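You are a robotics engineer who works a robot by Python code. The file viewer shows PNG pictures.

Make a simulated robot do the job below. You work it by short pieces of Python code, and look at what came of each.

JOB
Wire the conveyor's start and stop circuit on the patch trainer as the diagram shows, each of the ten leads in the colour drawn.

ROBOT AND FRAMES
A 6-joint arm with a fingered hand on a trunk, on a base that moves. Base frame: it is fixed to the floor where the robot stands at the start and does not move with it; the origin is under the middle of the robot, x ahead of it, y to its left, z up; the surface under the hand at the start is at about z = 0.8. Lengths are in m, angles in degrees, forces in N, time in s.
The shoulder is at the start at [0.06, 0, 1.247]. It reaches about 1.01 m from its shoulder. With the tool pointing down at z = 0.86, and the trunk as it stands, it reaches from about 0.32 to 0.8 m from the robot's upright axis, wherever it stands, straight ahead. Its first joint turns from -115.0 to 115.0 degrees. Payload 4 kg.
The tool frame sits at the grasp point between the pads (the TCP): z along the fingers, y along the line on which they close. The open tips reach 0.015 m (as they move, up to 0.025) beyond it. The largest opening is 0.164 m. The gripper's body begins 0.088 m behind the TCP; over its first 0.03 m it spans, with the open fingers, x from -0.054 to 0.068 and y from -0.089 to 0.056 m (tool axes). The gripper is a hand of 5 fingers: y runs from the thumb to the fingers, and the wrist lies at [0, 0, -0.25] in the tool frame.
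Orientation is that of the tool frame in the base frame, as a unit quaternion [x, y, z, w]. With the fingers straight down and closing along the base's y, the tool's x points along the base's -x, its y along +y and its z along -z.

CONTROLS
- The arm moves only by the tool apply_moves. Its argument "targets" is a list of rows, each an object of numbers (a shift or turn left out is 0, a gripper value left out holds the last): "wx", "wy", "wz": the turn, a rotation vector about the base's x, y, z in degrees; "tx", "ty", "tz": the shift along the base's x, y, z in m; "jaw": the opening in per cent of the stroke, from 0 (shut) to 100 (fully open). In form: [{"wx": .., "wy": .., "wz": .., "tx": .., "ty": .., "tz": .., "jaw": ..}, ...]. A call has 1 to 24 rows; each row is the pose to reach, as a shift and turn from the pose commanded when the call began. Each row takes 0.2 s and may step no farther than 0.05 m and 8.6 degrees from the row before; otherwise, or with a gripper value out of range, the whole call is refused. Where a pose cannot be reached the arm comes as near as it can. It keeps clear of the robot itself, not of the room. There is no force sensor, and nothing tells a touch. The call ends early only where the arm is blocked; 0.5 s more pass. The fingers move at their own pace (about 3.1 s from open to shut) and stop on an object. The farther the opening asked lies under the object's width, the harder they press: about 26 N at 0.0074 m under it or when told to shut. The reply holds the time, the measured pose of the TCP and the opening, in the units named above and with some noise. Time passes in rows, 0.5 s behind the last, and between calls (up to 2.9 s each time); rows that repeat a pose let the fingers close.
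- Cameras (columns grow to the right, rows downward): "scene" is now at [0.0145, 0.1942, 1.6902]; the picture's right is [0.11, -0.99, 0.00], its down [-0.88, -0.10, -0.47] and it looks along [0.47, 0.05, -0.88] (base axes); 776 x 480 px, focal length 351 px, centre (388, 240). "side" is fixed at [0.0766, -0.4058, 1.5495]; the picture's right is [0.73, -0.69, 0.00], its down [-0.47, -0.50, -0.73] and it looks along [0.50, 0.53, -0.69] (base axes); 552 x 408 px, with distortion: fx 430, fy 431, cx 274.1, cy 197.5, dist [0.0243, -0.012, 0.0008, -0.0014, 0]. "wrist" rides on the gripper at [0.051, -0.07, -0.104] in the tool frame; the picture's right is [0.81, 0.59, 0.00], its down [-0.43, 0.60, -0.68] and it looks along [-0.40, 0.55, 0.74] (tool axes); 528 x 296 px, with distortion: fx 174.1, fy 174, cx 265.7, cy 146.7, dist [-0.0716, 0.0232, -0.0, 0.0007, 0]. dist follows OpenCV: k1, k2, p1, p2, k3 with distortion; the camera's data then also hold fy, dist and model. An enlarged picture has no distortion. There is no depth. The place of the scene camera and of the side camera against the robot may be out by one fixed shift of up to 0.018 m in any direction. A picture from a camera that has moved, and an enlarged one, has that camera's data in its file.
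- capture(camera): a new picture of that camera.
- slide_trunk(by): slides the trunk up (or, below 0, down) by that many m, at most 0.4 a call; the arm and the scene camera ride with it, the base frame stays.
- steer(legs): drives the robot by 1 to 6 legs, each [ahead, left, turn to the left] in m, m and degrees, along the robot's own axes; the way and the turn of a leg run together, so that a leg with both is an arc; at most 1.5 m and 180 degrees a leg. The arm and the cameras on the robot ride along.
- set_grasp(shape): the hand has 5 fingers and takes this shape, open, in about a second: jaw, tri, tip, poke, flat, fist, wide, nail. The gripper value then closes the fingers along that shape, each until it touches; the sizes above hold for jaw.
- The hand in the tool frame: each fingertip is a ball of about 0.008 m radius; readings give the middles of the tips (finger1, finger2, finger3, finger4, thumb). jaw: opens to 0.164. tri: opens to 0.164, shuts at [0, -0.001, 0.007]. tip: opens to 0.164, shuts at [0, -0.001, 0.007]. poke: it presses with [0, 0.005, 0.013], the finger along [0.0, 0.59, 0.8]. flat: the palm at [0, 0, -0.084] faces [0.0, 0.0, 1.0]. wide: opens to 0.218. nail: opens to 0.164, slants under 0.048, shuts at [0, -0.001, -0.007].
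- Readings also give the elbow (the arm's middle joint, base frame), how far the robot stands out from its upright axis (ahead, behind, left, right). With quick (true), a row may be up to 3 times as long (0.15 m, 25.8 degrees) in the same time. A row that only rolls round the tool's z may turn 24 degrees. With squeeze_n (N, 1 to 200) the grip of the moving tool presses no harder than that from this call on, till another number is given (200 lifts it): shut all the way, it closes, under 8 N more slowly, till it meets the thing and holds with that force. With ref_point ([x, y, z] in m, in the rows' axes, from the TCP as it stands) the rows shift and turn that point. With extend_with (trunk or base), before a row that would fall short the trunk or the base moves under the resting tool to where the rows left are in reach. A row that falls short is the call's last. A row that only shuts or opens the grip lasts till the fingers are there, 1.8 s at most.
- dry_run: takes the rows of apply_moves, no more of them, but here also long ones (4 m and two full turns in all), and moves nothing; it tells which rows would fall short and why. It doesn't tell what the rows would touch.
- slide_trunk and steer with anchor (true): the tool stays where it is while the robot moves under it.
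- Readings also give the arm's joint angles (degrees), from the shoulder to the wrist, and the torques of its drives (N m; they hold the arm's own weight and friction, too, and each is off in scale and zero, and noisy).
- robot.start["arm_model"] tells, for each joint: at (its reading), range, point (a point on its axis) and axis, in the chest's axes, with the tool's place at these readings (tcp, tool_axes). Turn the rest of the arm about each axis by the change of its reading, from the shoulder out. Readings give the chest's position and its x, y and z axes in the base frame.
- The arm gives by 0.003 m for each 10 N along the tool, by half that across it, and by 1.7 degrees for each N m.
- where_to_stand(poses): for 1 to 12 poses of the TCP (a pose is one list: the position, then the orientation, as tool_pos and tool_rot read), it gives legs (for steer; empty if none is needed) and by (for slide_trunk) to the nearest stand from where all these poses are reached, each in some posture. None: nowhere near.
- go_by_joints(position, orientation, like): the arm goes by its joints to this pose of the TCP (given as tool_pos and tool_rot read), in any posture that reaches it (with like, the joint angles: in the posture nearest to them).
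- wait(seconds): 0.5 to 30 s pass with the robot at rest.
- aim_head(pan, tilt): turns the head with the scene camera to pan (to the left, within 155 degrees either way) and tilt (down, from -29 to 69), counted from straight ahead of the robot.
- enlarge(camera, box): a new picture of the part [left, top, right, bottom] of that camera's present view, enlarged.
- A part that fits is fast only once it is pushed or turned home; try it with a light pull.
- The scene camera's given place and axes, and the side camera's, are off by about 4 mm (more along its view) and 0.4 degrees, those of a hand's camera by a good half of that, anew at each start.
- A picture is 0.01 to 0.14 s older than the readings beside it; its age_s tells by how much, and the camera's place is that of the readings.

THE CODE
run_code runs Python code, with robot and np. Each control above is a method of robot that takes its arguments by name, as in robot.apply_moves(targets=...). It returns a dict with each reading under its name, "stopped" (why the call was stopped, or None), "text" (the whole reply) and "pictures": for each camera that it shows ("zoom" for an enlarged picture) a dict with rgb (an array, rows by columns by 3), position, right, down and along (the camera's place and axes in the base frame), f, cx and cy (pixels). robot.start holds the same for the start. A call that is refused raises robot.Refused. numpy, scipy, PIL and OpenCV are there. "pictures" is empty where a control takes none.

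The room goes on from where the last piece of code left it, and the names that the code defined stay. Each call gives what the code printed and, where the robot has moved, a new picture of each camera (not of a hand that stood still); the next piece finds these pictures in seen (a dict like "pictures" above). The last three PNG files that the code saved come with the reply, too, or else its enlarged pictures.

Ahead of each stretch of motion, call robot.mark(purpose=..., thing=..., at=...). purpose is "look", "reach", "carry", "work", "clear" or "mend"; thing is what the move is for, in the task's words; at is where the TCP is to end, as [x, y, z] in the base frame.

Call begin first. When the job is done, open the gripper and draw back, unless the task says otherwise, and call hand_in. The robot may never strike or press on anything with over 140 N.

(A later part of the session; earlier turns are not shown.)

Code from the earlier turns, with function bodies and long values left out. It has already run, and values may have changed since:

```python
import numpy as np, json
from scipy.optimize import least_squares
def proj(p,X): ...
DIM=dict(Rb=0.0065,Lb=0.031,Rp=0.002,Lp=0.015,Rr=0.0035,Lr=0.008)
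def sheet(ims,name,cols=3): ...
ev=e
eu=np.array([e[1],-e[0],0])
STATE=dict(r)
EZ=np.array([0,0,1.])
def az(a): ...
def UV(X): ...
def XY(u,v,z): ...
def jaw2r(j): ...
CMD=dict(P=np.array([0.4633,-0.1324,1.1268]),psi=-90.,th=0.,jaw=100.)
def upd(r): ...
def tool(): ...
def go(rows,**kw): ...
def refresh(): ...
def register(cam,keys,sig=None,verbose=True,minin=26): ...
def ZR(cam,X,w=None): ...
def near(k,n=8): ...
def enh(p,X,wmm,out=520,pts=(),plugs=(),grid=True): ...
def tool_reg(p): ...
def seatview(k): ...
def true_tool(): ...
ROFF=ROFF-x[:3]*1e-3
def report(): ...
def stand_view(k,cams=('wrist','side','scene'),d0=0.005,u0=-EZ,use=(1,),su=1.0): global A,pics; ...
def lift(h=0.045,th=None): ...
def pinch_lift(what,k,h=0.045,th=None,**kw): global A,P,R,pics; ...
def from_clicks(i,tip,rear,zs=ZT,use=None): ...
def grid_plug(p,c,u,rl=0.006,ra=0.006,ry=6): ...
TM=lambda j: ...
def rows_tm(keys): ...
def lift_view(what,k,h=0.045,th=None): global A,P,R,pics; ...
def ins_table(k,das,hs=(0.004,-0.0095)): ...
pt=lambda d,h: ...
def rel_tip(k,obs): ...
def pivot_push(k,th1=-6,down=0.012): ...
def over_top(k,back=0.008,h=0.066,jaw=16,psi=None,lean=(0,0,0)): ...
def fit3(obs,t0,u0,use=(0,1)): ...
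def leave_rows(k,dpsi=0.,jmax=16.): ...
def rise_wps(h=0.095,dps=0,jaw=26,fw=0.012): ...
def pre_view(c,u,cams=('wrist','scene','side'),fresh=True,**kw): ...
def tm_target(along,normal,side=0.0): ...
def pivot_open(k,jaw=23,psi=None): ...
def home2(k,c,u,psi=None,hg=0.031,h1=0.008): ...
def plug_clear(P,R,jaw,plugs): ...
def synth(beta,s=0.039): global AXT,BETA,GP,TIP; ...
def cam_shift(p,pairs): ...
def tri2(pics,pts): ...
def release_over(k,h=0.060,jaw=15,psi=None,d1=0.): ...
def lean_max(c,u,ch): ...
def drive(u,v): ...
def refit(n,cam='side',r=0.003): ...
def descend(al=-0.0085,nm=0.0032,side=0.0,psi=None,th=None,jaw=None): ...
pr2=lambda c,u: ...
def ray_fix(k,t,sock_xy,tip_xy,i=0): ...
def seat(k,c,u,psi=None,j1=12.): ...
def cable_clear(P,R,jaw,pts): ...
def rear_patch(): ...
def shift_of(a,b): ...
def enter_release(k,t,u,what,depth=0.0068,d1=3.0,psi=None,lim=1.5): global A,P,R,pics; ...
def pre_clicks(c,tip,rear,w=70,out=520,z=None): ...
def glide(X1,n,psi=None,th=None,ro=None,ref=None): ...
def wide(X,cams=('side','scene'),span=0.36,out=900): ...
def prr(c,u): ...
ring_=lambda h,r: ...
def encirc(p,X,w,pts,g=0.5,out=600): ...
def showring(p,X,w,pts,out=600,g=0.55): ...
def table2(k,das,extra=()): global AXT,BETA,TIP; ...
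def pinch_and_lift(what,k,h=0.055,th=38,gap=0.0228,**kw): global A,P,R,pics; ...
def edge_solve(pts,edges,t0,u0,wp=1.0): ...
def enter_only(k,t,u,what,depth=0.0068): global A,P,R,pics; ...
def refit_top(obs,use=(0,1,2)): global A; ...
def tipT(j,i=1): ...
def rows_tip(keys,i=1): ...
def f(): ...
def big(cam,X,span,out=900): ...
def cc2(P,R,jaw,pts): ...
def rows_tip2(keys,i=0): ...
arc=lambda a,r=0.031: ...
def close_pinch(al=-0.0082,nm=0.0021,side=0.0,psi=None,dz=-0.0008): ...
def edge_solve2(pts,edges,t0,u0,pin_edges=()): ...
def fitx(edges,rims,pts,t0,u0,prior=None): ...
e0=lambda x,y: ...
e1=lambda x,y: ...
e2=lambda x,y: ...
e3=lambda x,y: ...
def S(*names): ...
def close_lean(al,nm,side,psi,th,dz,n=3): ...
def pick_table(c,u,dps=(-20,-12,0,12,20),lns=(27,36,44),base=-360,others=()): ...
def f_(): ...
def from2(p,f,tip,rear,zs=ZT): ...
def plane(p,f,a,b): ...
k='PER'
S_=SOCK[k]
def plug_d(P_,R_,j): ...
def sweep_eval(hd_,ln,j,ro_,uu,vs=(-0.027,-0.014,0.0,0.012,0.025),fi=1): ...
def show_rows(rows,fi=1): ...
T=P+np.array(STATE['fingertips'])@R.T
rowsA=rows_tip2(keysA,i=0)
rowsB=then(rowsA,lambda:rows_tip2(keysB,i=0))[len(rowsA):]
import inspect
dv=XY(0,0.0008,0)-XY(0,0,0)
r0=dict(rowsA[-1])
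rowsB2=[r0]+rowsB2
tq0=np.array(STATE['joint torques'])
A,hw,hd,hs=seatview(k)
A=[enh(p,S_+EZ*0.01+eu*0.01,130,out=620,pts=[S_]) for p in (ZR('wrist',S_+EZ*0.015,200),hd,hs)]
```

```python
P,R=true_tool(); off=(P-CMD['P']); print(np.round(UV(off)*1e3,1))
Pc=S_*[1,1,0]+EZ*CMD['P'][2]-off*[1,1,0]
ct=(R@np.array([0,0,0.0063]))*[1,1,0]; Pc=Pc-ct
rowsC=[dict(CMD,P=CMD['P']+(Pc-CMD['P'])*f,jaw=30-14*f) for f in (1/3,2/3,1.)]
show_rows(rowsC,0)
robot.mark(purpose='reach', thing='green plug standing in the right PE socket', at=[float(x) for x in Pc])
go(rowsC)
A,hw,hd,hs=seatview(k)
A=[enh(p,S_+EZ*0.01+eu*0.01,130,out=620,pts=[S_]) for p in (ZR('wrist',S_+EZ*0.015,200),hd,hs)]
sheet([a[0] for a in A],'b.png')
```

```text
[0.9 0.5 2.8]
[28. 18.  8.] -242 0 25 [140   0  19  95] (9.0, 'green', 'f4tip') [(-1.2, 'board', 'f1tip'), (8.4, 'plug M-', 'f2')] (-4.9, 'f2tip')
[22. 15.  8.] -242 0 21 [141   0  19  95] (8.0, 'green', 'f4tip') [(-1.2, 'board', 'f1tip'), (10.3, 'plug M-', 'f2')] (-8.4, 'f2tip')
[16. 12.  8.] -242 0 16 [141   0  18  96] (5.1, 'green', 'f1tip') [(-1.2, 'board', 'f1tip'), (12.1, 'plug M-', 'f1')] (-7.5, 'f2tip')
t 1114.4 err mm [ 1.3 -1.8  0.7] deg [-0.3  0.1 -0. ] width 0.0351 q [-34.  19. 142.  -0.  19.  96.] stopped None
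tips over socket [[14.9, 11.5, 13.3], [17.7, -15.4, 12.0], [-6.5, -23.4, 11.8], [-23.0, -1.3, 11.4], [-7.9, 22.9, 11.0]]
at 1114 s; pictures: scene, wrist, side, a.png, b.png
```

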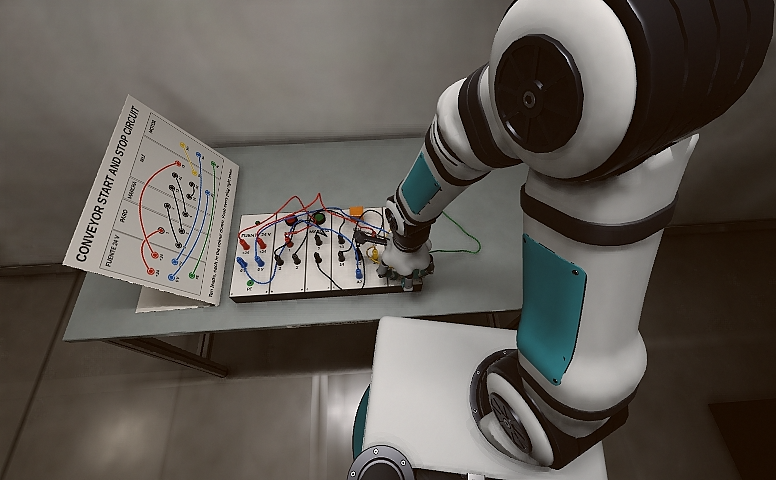

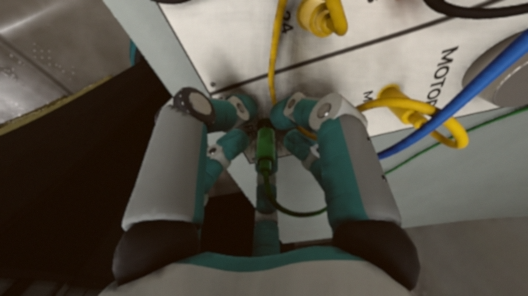

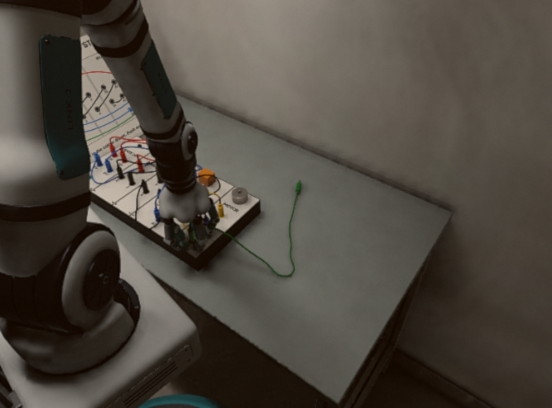

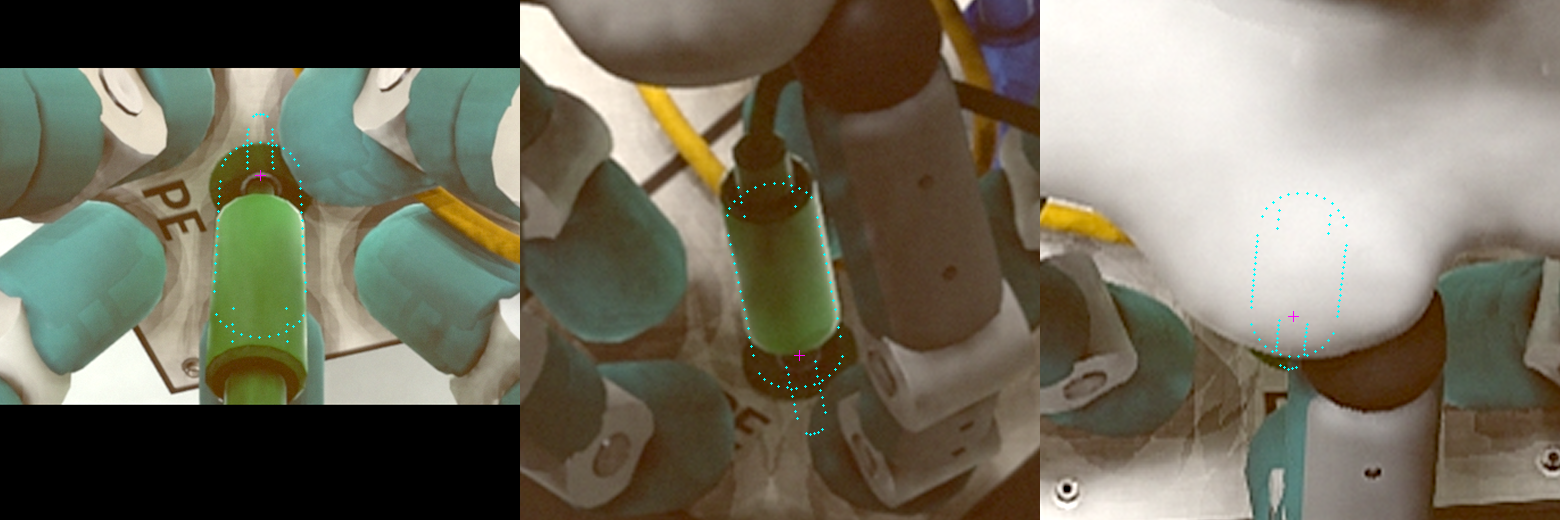

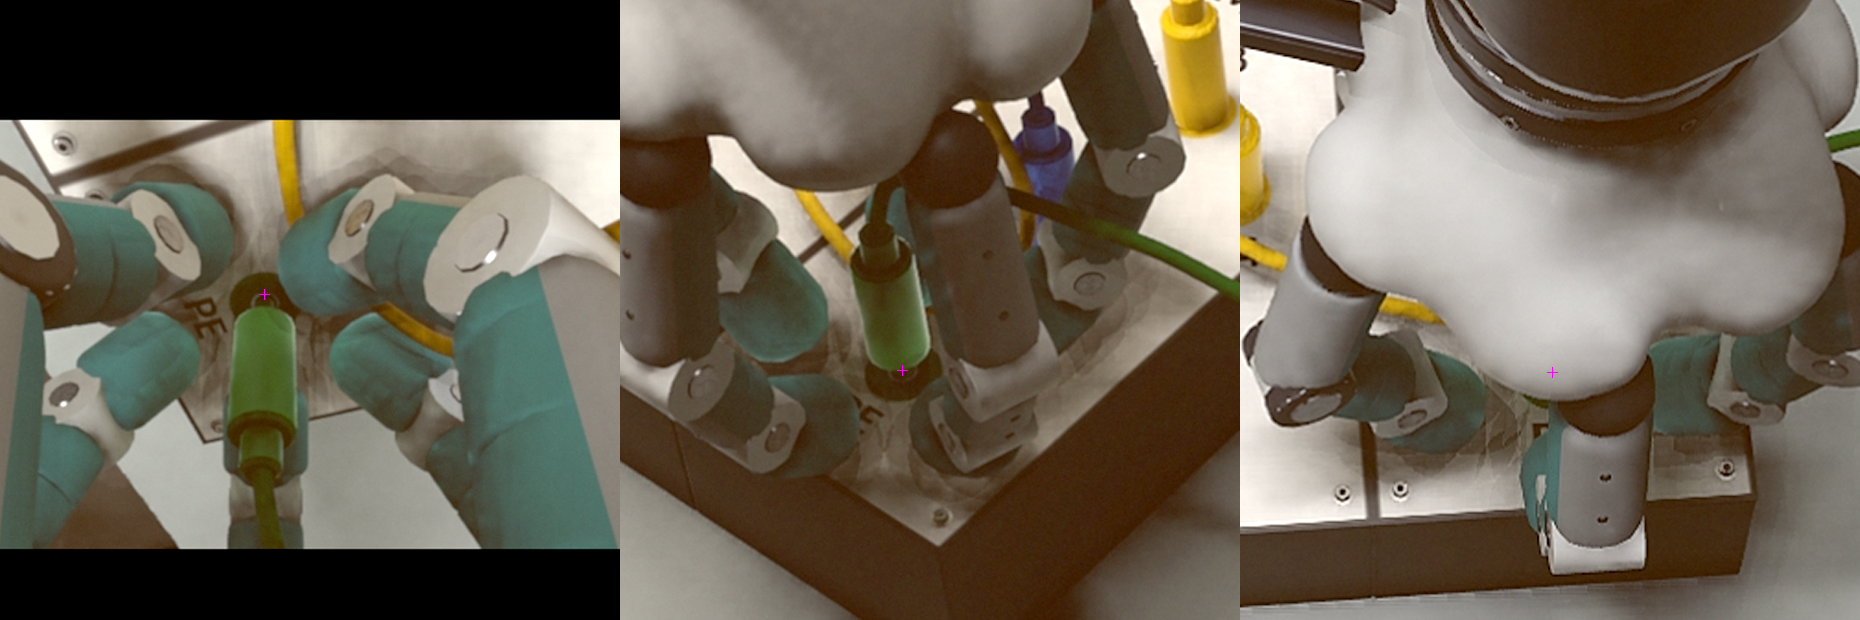

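```python
r_=refresh(); print(r_['clock'],r_['gripper_width'],np.round(np.array(r_['fingertips'])*1e3,1).tolist(), np.round(np.hypot(*np.array(r_['fingertips'])[:,:2].T)*1e3,1), jaw2r(16))
print(np.round(np.array(STATE['fingertips'])*1e3,1).tolist())
print(np.round(np.array(r_['joint torques'])-tq0,1))
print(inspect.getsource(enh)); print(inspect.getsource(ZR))
for cam in ('wrist','side'): register(cam,near(k,11),verbose=False)
hw=ZR('wrist',S_+EZ*0.005+eu*0.01+ev*0.008,90); hd=ZR('side',S_+EZ*0.01+eu*0.01,40)
P,R=tool_reg(hw); T=P+np.array(r_['fingertips'])@R.T; print(np.round([UV(t-S_)*1e3 for t in T],1))
grid=[S_+eu*a*1e-3+ev*b*1e-3+EZ*0.002 for a in range(0,41,10) for b in range(-20,41,10)]
A=[enh(p,S_+EZ*0.005+eu*0.01+ev*0.008,90,out=900,pts=grid) for p in (hw,hd)]
sheet([a[0] for a in A],'b.png')
```

```text
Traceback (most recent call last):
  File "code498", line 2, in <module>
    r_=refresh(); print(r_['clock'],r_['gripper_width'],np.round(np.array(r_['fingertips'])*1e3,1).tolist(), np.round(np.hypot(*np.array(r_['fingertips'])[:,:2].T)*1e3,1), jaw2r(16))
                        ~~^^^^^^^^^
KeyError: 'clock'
at 1114 s; pictures: none, as the robot has not moved
```

```python
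print(r_.keys()); print(r_['text'][:600])
print(np.round(np.array(STATE['fingertips'])*1e3,1).tolist(), np.round(np.hypot(*np.array(STATE['fingertips'])[:,:2].T)*1e3,1), jaw2r(16))
print(np.round(np.array(STATE['joint torques'])-tq0,1))
for cam in ('wrist','side'): register(cam,near(k,11),verbose=False)
hw=ZR('wrist',S_+EZ*0.005+eu*0.01+ev*0.008,90); hd=ZR('side',S_+EZ*0.01+eu*0.01,40)
P,R=tool_reg(hw); T=P+np.array(STATE['fingertips'])@R.T; print(np.round([UV(t-S_)*1e3 for t in T],1))
grid=[S_+eu*a*1e-3+ev*b*1e-3+EZ*0.002 for a in range(0,41,10) for b in range(-20,41,10)]
A=[enh(p,S_+EZ*0.005+eu*0.01+ev*0.008,90,out=900,pts=grid) for p in (hw,hd)]
sheet([a[0] for a in A],'b.png')
```

```text
dict_keys(['stopped', 'text', 'taken', 'pictures'])
taken
[[18.5, -7.9, 4.1], [12.9, 18.6, 5.5], [-12.6, 18.8, 5.8], [-21.5, -7.4, 6.0], [0.3, -25.7, 6.3]] [20.1 22.6 22.6 22.7 25.7] 0.02112
[-0.6 -0.3 -0.2 -0.6 -0.1 -0.3  0. ]
[[ 14.9  11.5  13.3]
 [ 17.7 -15.4  12. ]
 [ -6.5 -23.4  11.8]
 [-23.   -1.3  11.4]
 [ -7.9  22.9  11. ]]
at 1114 s; pictures: b.png
```

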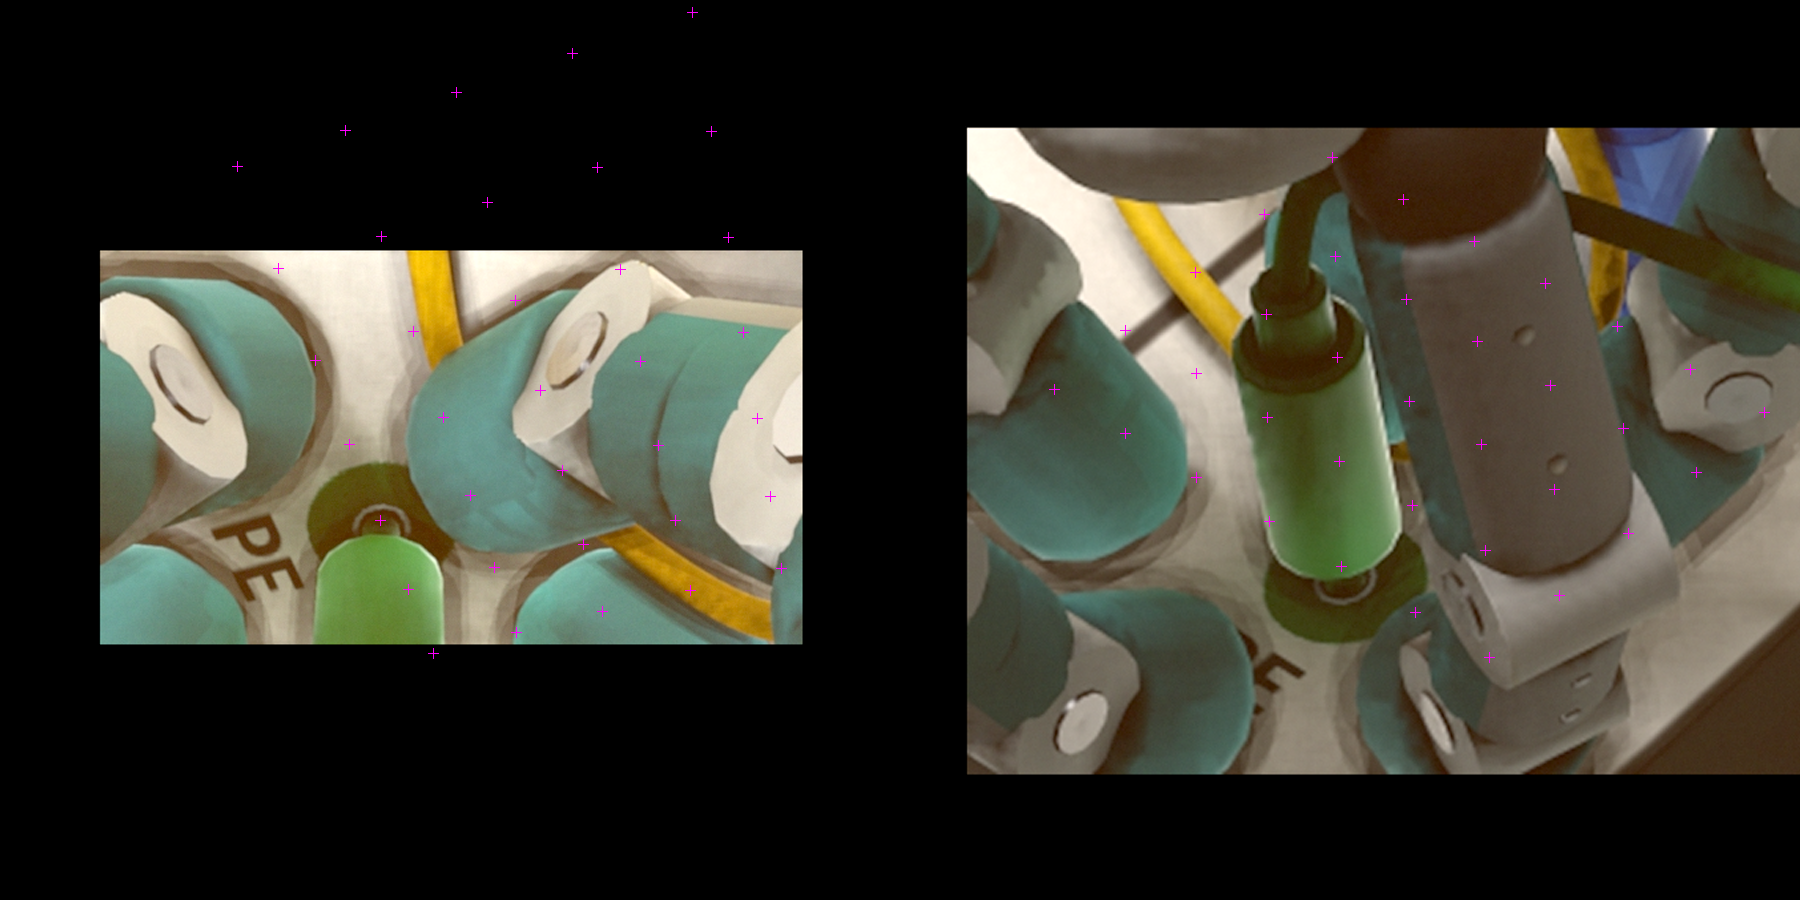

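```python
r=robot.wait(seconds=0.5); upd(r); report()
print(np.round(np.array(STATE['fingertips'])*1e3,1).tolist(), np.round(np.hypot(*np.array(STATE['fingertips'])[:,:2].T)*1e3,1))
print(np.round(np.array(STATE['joint torques'])-tq0,1))
A,hw,hd,hs=seatview(k)
hw=ZR('wrist',S_+EZ*0.005+eu*0.01+ev*0.008,130)
A=[enh(p,S_+EZ*0.005+eu*0.01+ev*0.008,90,out=900,pts=grid) for p in (hw,hd)]
sheet([a[0] for a in A],'b.png')
```

```text
t 1115.0 err mm [ 0.9 -2.   0.3] deg [-0.3  0.2 -0. ] width 0.0266 q [-34.  19. 142.  -0.  19.  96.] stopped None
[[14.4, -5.5, 4.0], [10.2, 14.0, 4.8], [-10.5, 13.5, 5.0], [-15.4, -5.2, 5.4], [-0.1, -19.3, 5.4]] [15.4 17.3 17.1 16.3 19.3]
[-0.  -0.6 -0.2 -0.6 -0.1 -0.3  0. ]
tips over socket [[11.3, 7.3, 12.3], [13.4, -12.6, 11.5], [-6.4, -18.5, 11.4], [-16.9, -2.2, 11.0], [-6.7, 15.9, 10.9]]
at 1115 s; pictures: scene, wrist, side, a.png, b.png
```

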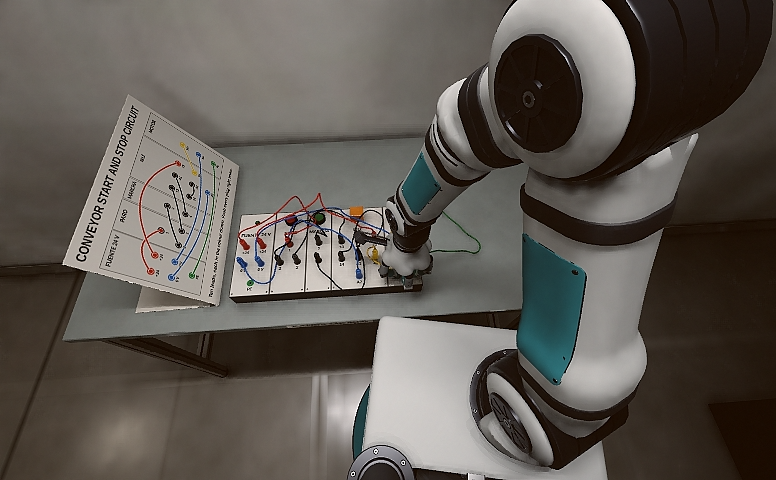

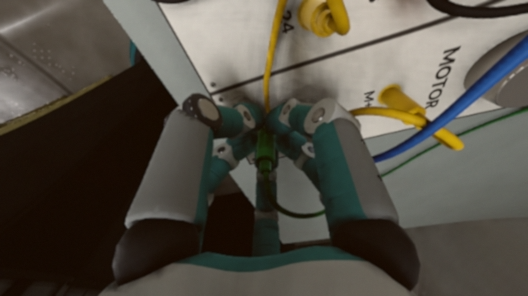

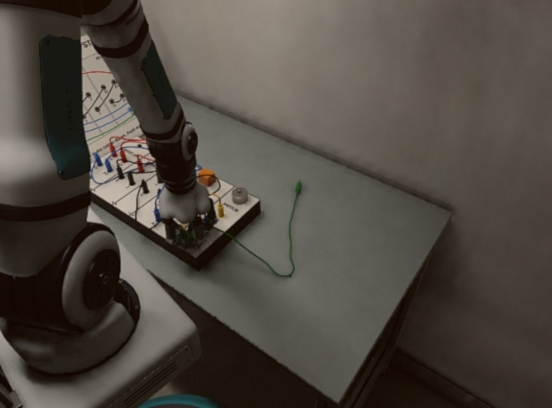

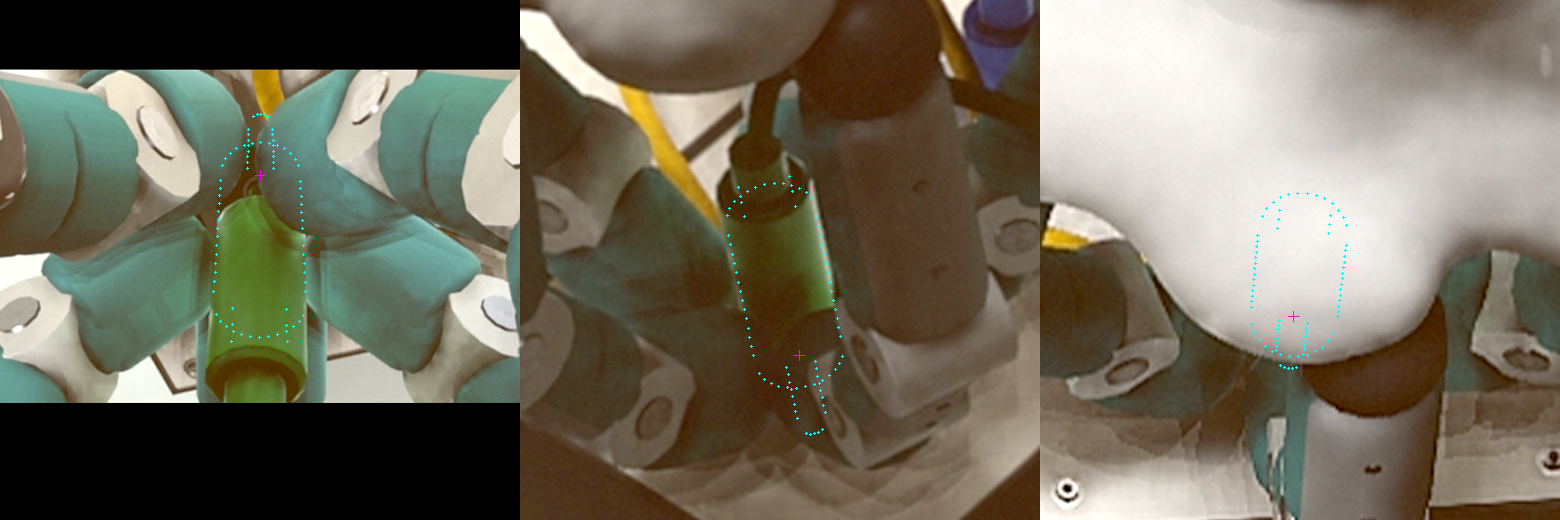

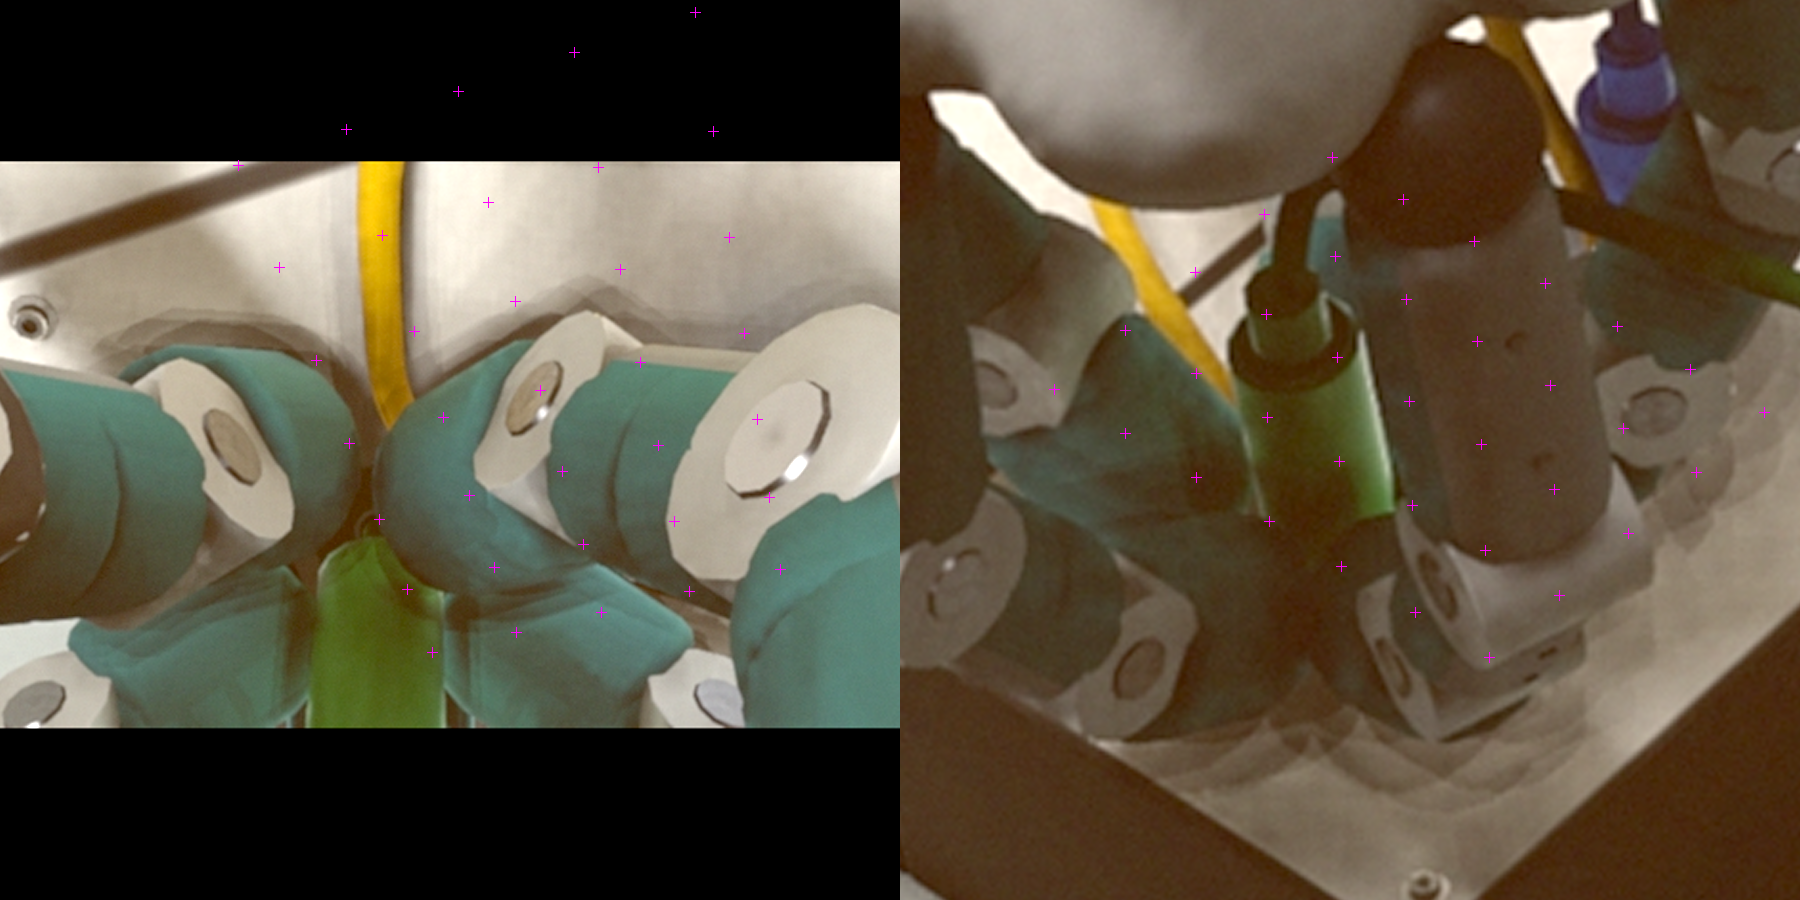

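```python
P1=CMD['P']+eu*0.0011+ev*0.0016
rows=[dict(CMD,P=P1,jaw=12.)]+[dict(CMD,P=P1-EZ*dz,jaw=0.) for dz in (0.0003,0.001,0.002,0.003,0.0052,0.0075,0.0098,0.0098)]
robot.mark(purpose='work', thing='green plug into the right PE socket, first short stroke', at=[float(x) for x in rows[-1]['P']])
go(rows,squeeze_n=200)
def look_low():
    global A,hw,hd,hs
    print(np.round(np.array(STATE['fingertips'])*1e3,1).tolist(), np.round(np.hypot(*np.array(STATE['fingertips'])[:,:2].T)*1e3,1))
    print(np.round(np.array(STATE['joint torques'])-tq0,1))
    A,hw,hd,hs=seatview(k)
    hw=ZR('wrist',S_+EZ*0.005+eu*0.01+ev*0.008,130)
    A=[enh(p,S_+EZ*0.005+eu*0.01+ev*0.008,90,out=900,pts=grid) for p in (hw,hd)]
    sheet([a[0] for a in A],'b.png')
look_low()
```

```text
t 1117.5 err mm [ 0.9 -1.2 10.4] deg [-0.5 -0.  -0.1] width 0.007 q [-35.  20. 141.  -1.  20.  97.] stopped None
[[10.2, -2.7, 5.1], [7.0, 8.8, 7.1], [-6.8, 9.5, 7.7], [-11.2, -4.3, 6.7], [0.0, -9.9, 5.7]] [10.6 11.2 11.7 12.   9.9]
[-1.9  9.8  0.   4.1  0.  -0.7  0.1]
tips over socket [[10.5, 5.5, 10.9], [11.0, -6.4, 9.0], [-2.0, -11.3, 8.4], [-10.4, 0.4, 9.3], [-1.5, 9.2, 10.3]]
at 1118 s; pictures: scene, wrist, side, a.png, b.png
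```

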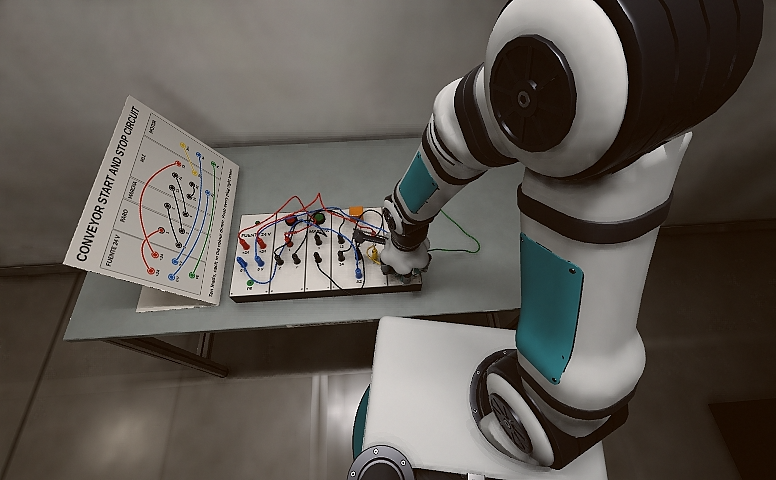

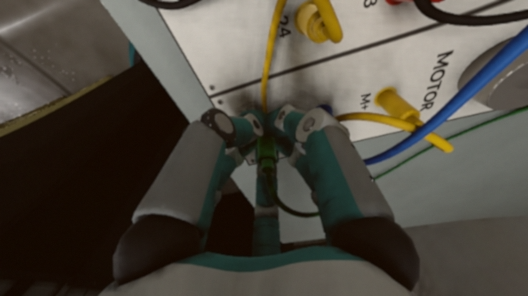

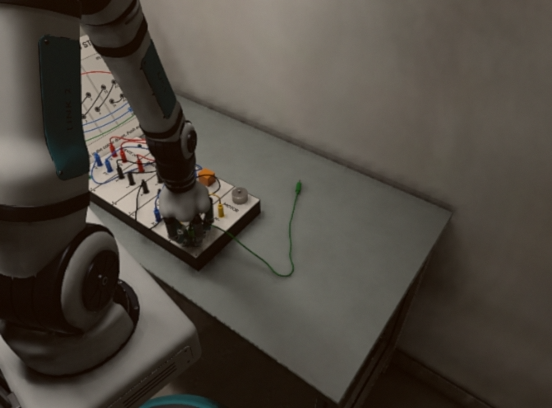

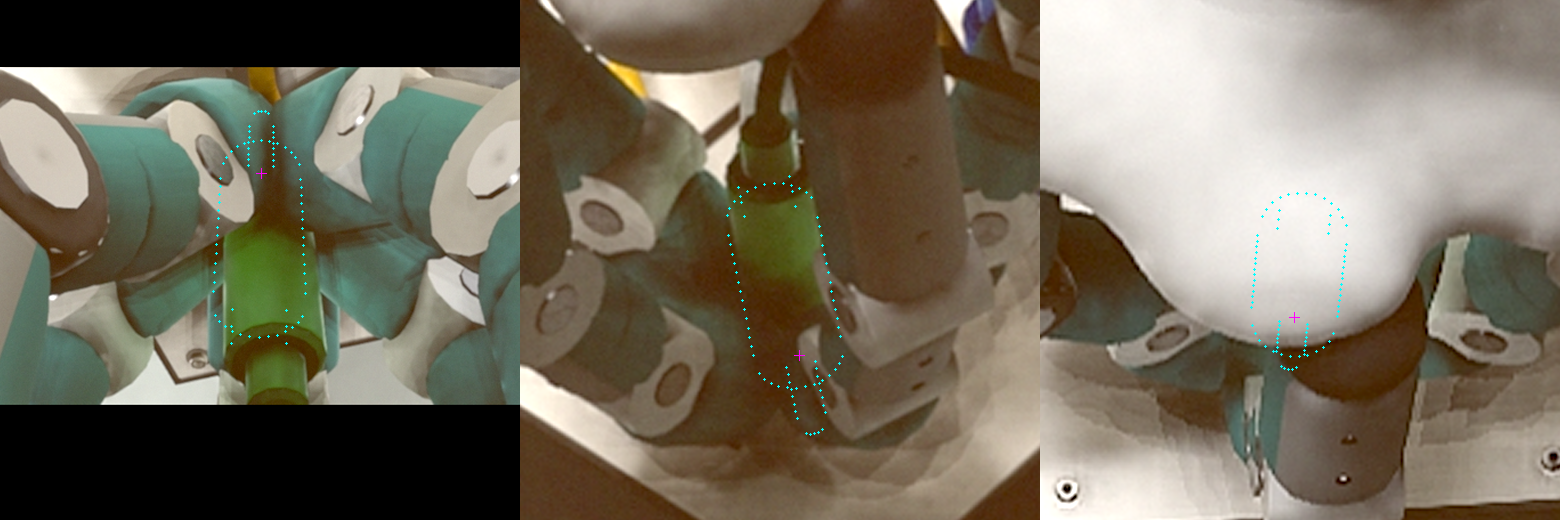

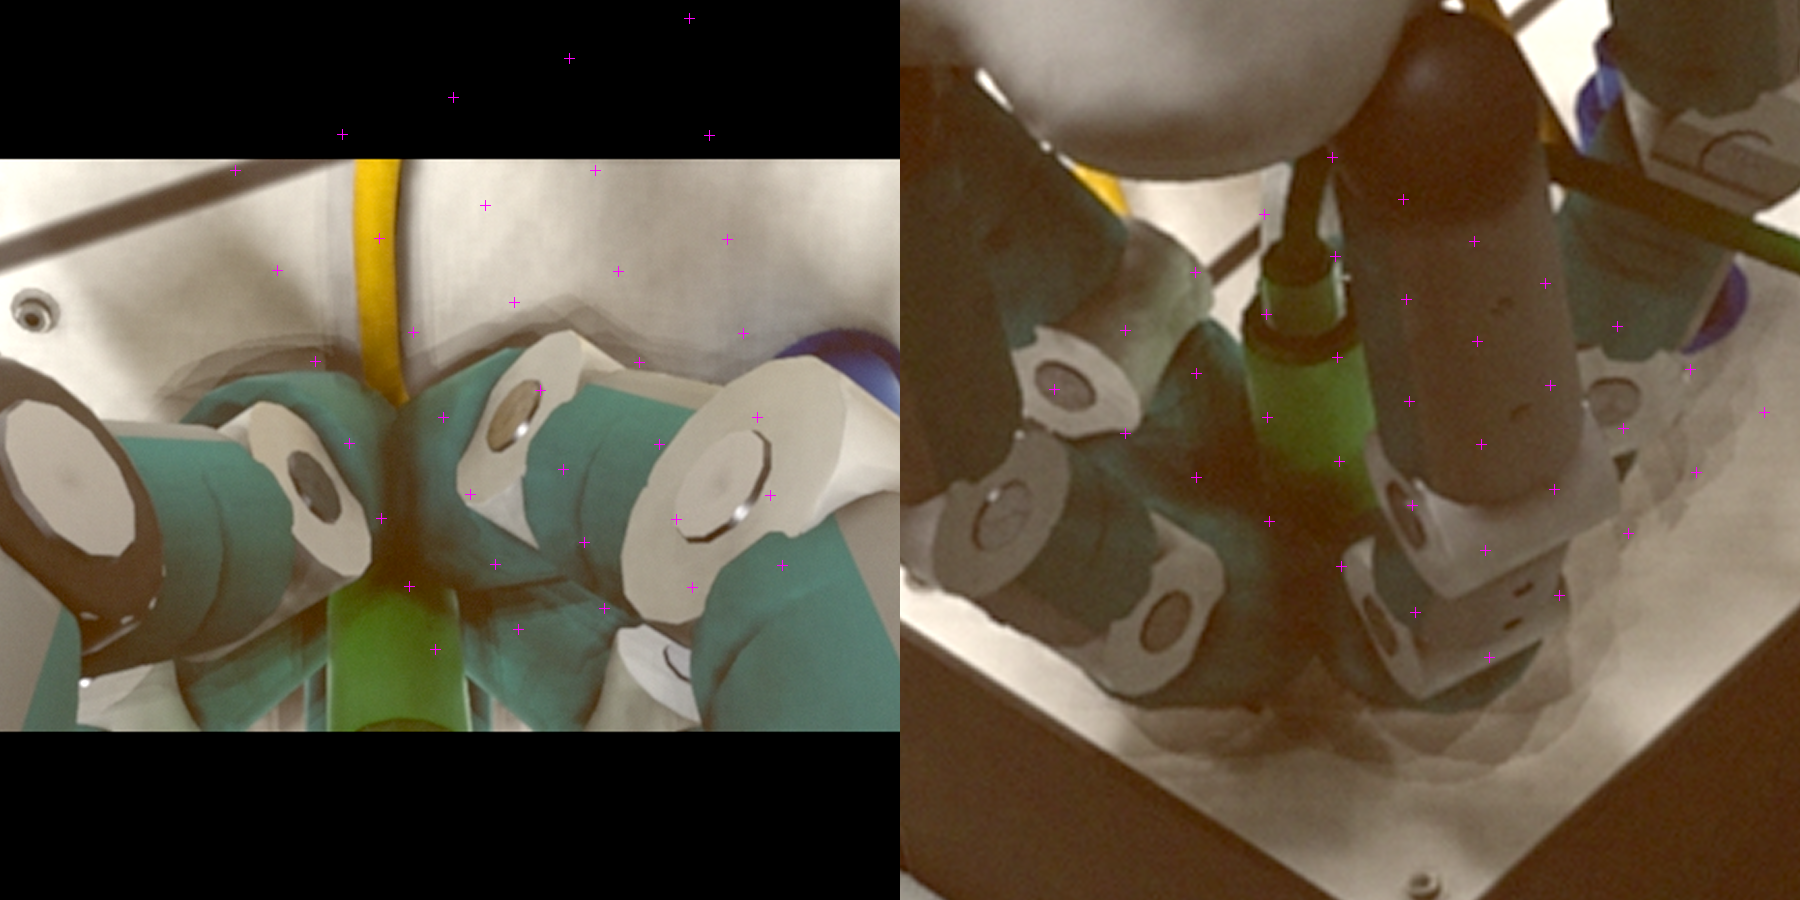

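```python
print(DIM)
Xc=S_+EZ*0.038
pw=ZR('wrist',Xc,110); pd=ZR('side',Xc,30)
B=[enh(p,Xc,40,out=800,pts=[S_+EZ*h*1e-3 for h in (29,33,37,41,45)]) for p in (pw,pd)]
sheet([b[0] for b in B],'b.png')
```

```text
{'Rb': 0.0061, 'Lb': 0.029, 'Rp': 0.002, 'Lp': 0.016, 'Rr': 0.0035, 'Lr': 0.008}
at 1118 s; pictures: b.png
```

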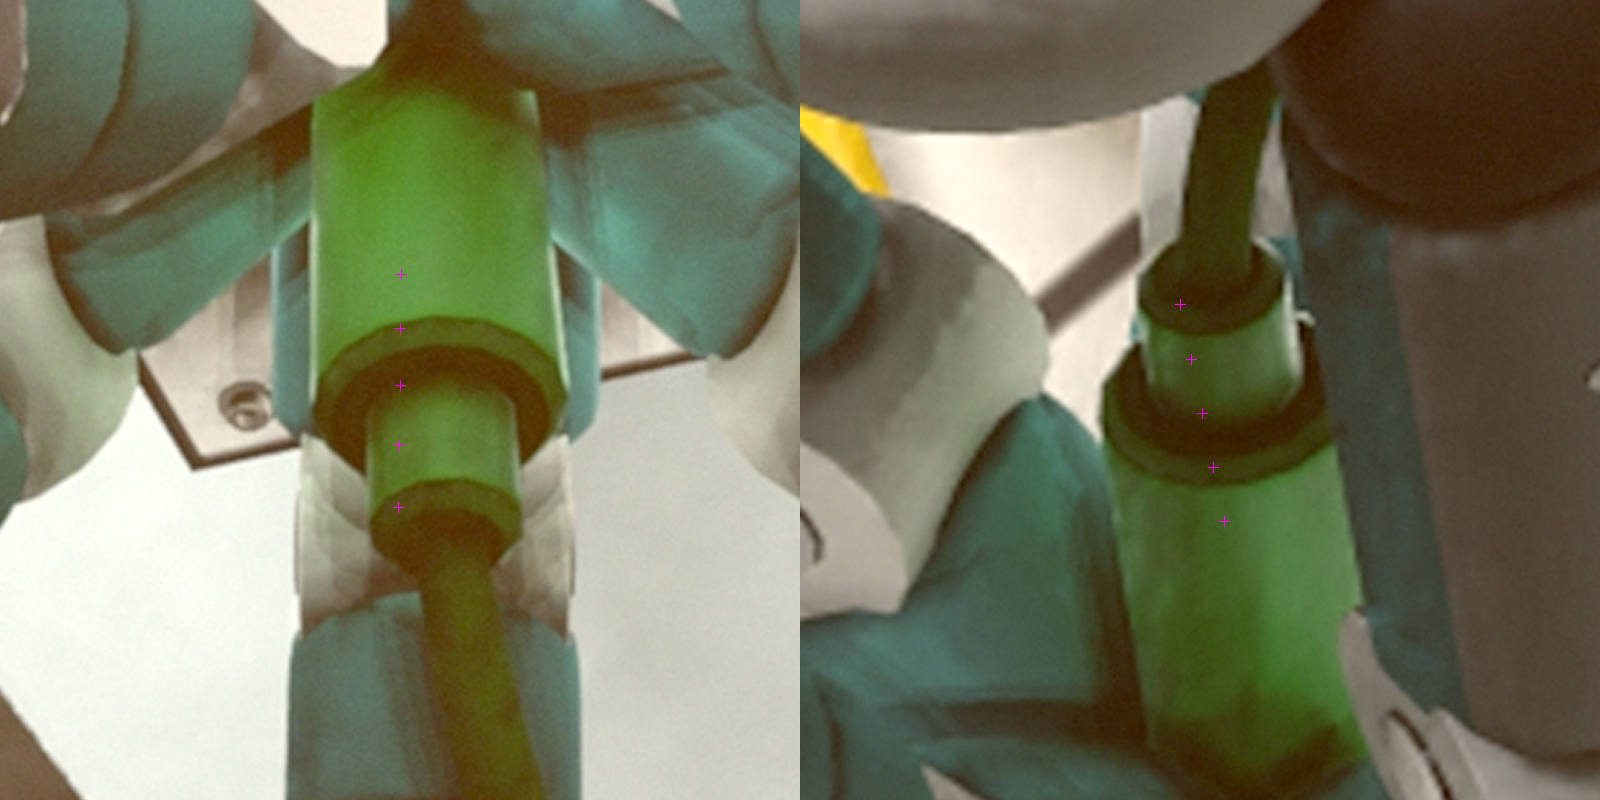

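```python
def tri2(pa,xa,pb,xb):
    s=least_squares(lambda X:np.concatenate([proj(pa,X)[0]-xa,proj(pb,X)[0]-xb]),S_+EZ*0.03,x_scale=1e-3); return s.x,np.round(s.fun,1)
for a,b in (((440,408),(426,395)),((446,528),(412,285))):
    X,e=tri2(pw,B[0][1](a),pd,B[1][1](b)); print(np.round(UV(X-S_)*1e3,1),e)
```

```text
[ 1.4 -0.9 38. ] [-2.9 -0.7  2.5 -1.2]
[ 1.7 -1.  45.8] [-2.4 -0.6  2.1 -1.1]
at 1118 s; pictures: none, as the robot has not moved
```

```python
ez=tool()[0][2]-ROFF[2]-CMD['P'][2]; P0=CMD['P'].copy(); P1=P0+EZ*(ez-0.0012)
rows=[dict(CMD,P=(P0+P1)/2,jaw=3.),dict(CMD,P=P1,jaw=9.),dict(CMD,P=P1,jaw=16.),dict(CMD,P=P1,jaw=20.),dict(CMD,P=P1+EZ*0.002,jaw=20.),dict(CMD,P=P1+EZ*0.010,jaw=19.),dict(CMD,P=P1+EZ*0.019,jaw=18.)]
robot.mark(purpose='mend', thing='green plug in the right PE socket: regrip higher', at=[float(x) for x in rows[-1]['P']])
go(rows)
look_low()
```

```text
t 1119.8 err mm [ 1.7 -2.1 -0.4] deg [-0.3  0.1 -0. ] width 0.0317 q [-34.  16. 142.  -0.  22.  96.] stopped None
[[22.2, -7.8, 6.2], [12.0, 17.4, 4.8], [-11.9, 17.7, 4.7], [-19.5, -7.7, 5.7], [-0.4, -21.9, 6.0]] [23.5 21.1 21.3 21.  21.9]
[-1.5 -0.4  0.  -1.8 -0.2 -0.2  0.1]
tips over socket [[19.4, 13.3, 28.7], [17.4, -13.8, 30.2], [-5.2, -21.5, 30.4], [-20.3, 0.4, 29.4], [-6.5, 19.7, 29.0]]
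at 1120 s; pictures: scene, wrist, side, a.png, b.png
```

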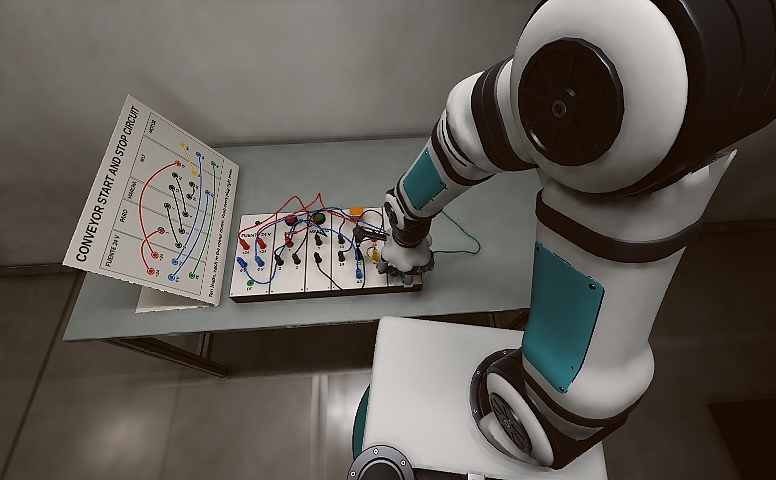

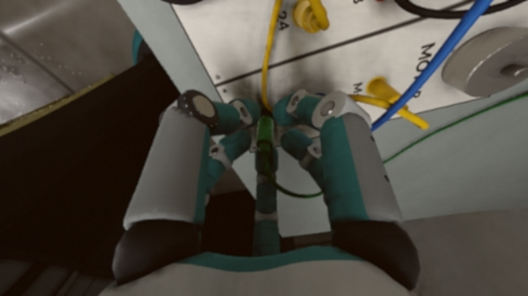

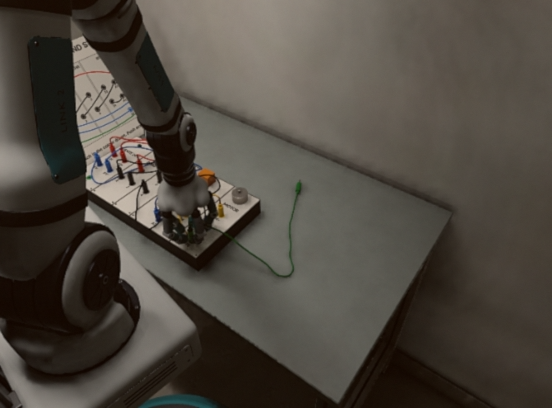

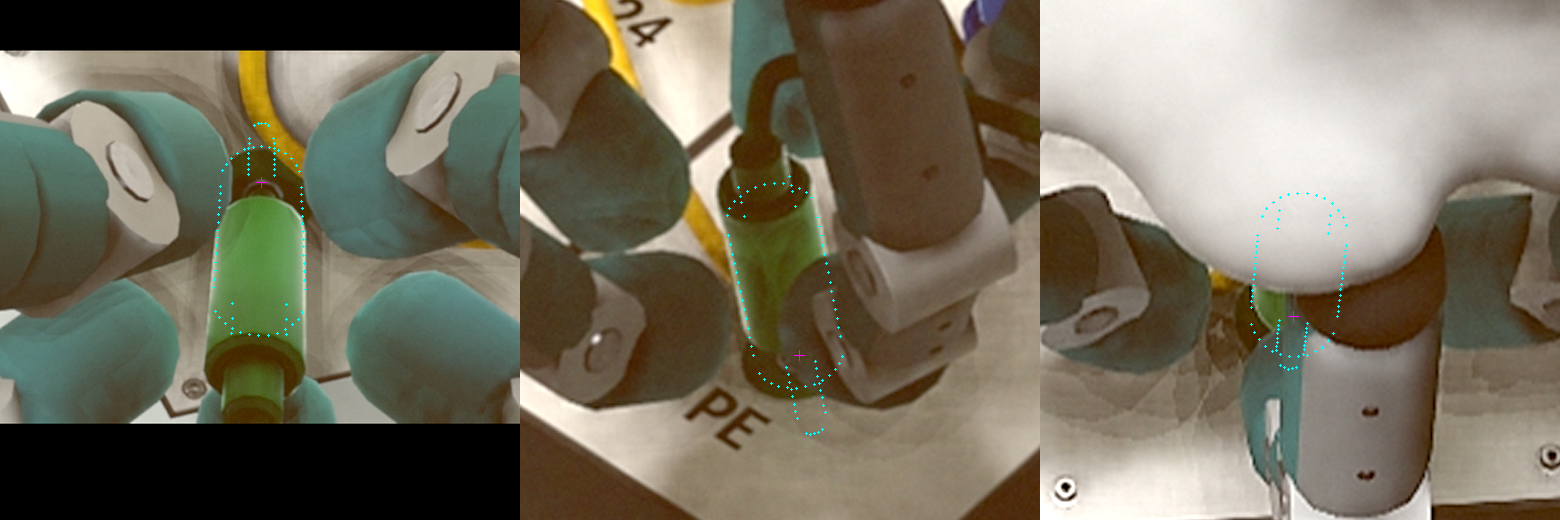

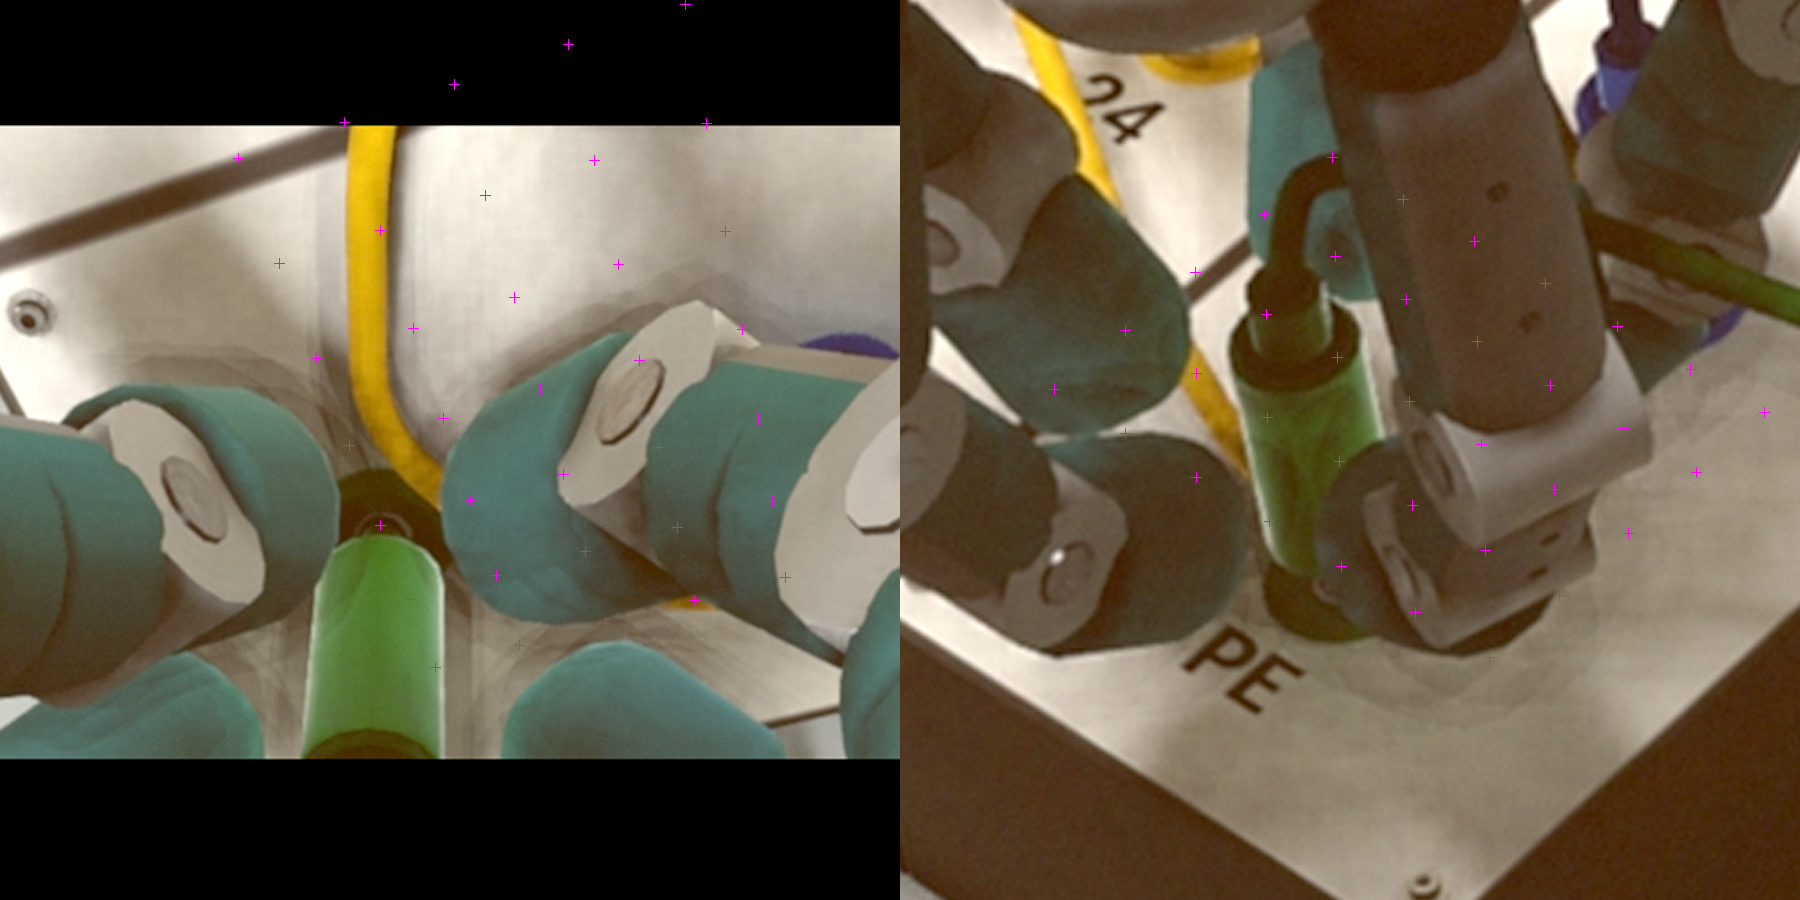

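```python
pw=ZR('wrist',S_+EZ*0.002+eu*0.003+ev*0.004,50)
ring=[S_+EZ*0.002+az(a)*rr for rr in (0.0061,0.0081) for a in range(0,360,15)]
ring0=[S_+az(a)*0.0073 for a in range(0,360,30)]
b0=enh(pw,S_+EZ*0.002+eu*0.003+ev*0.004,32,out=800,pts=ring)
b1=enh(pw,S_+EZ*0.002+eu*0.003+ev*0.004,32,out=800,pts=ring0+[S_])
c,u=stand_view(k,use=(0,1),su=0.15,d0=0.008)
sheet([b0[0],b1[0]],'b.png')
```

```text
depth 8.4 axis [ 0.011  0.013 -1.   ] [44, 51] 0.13
at 1120 s; pictures: a.png, b.png
```

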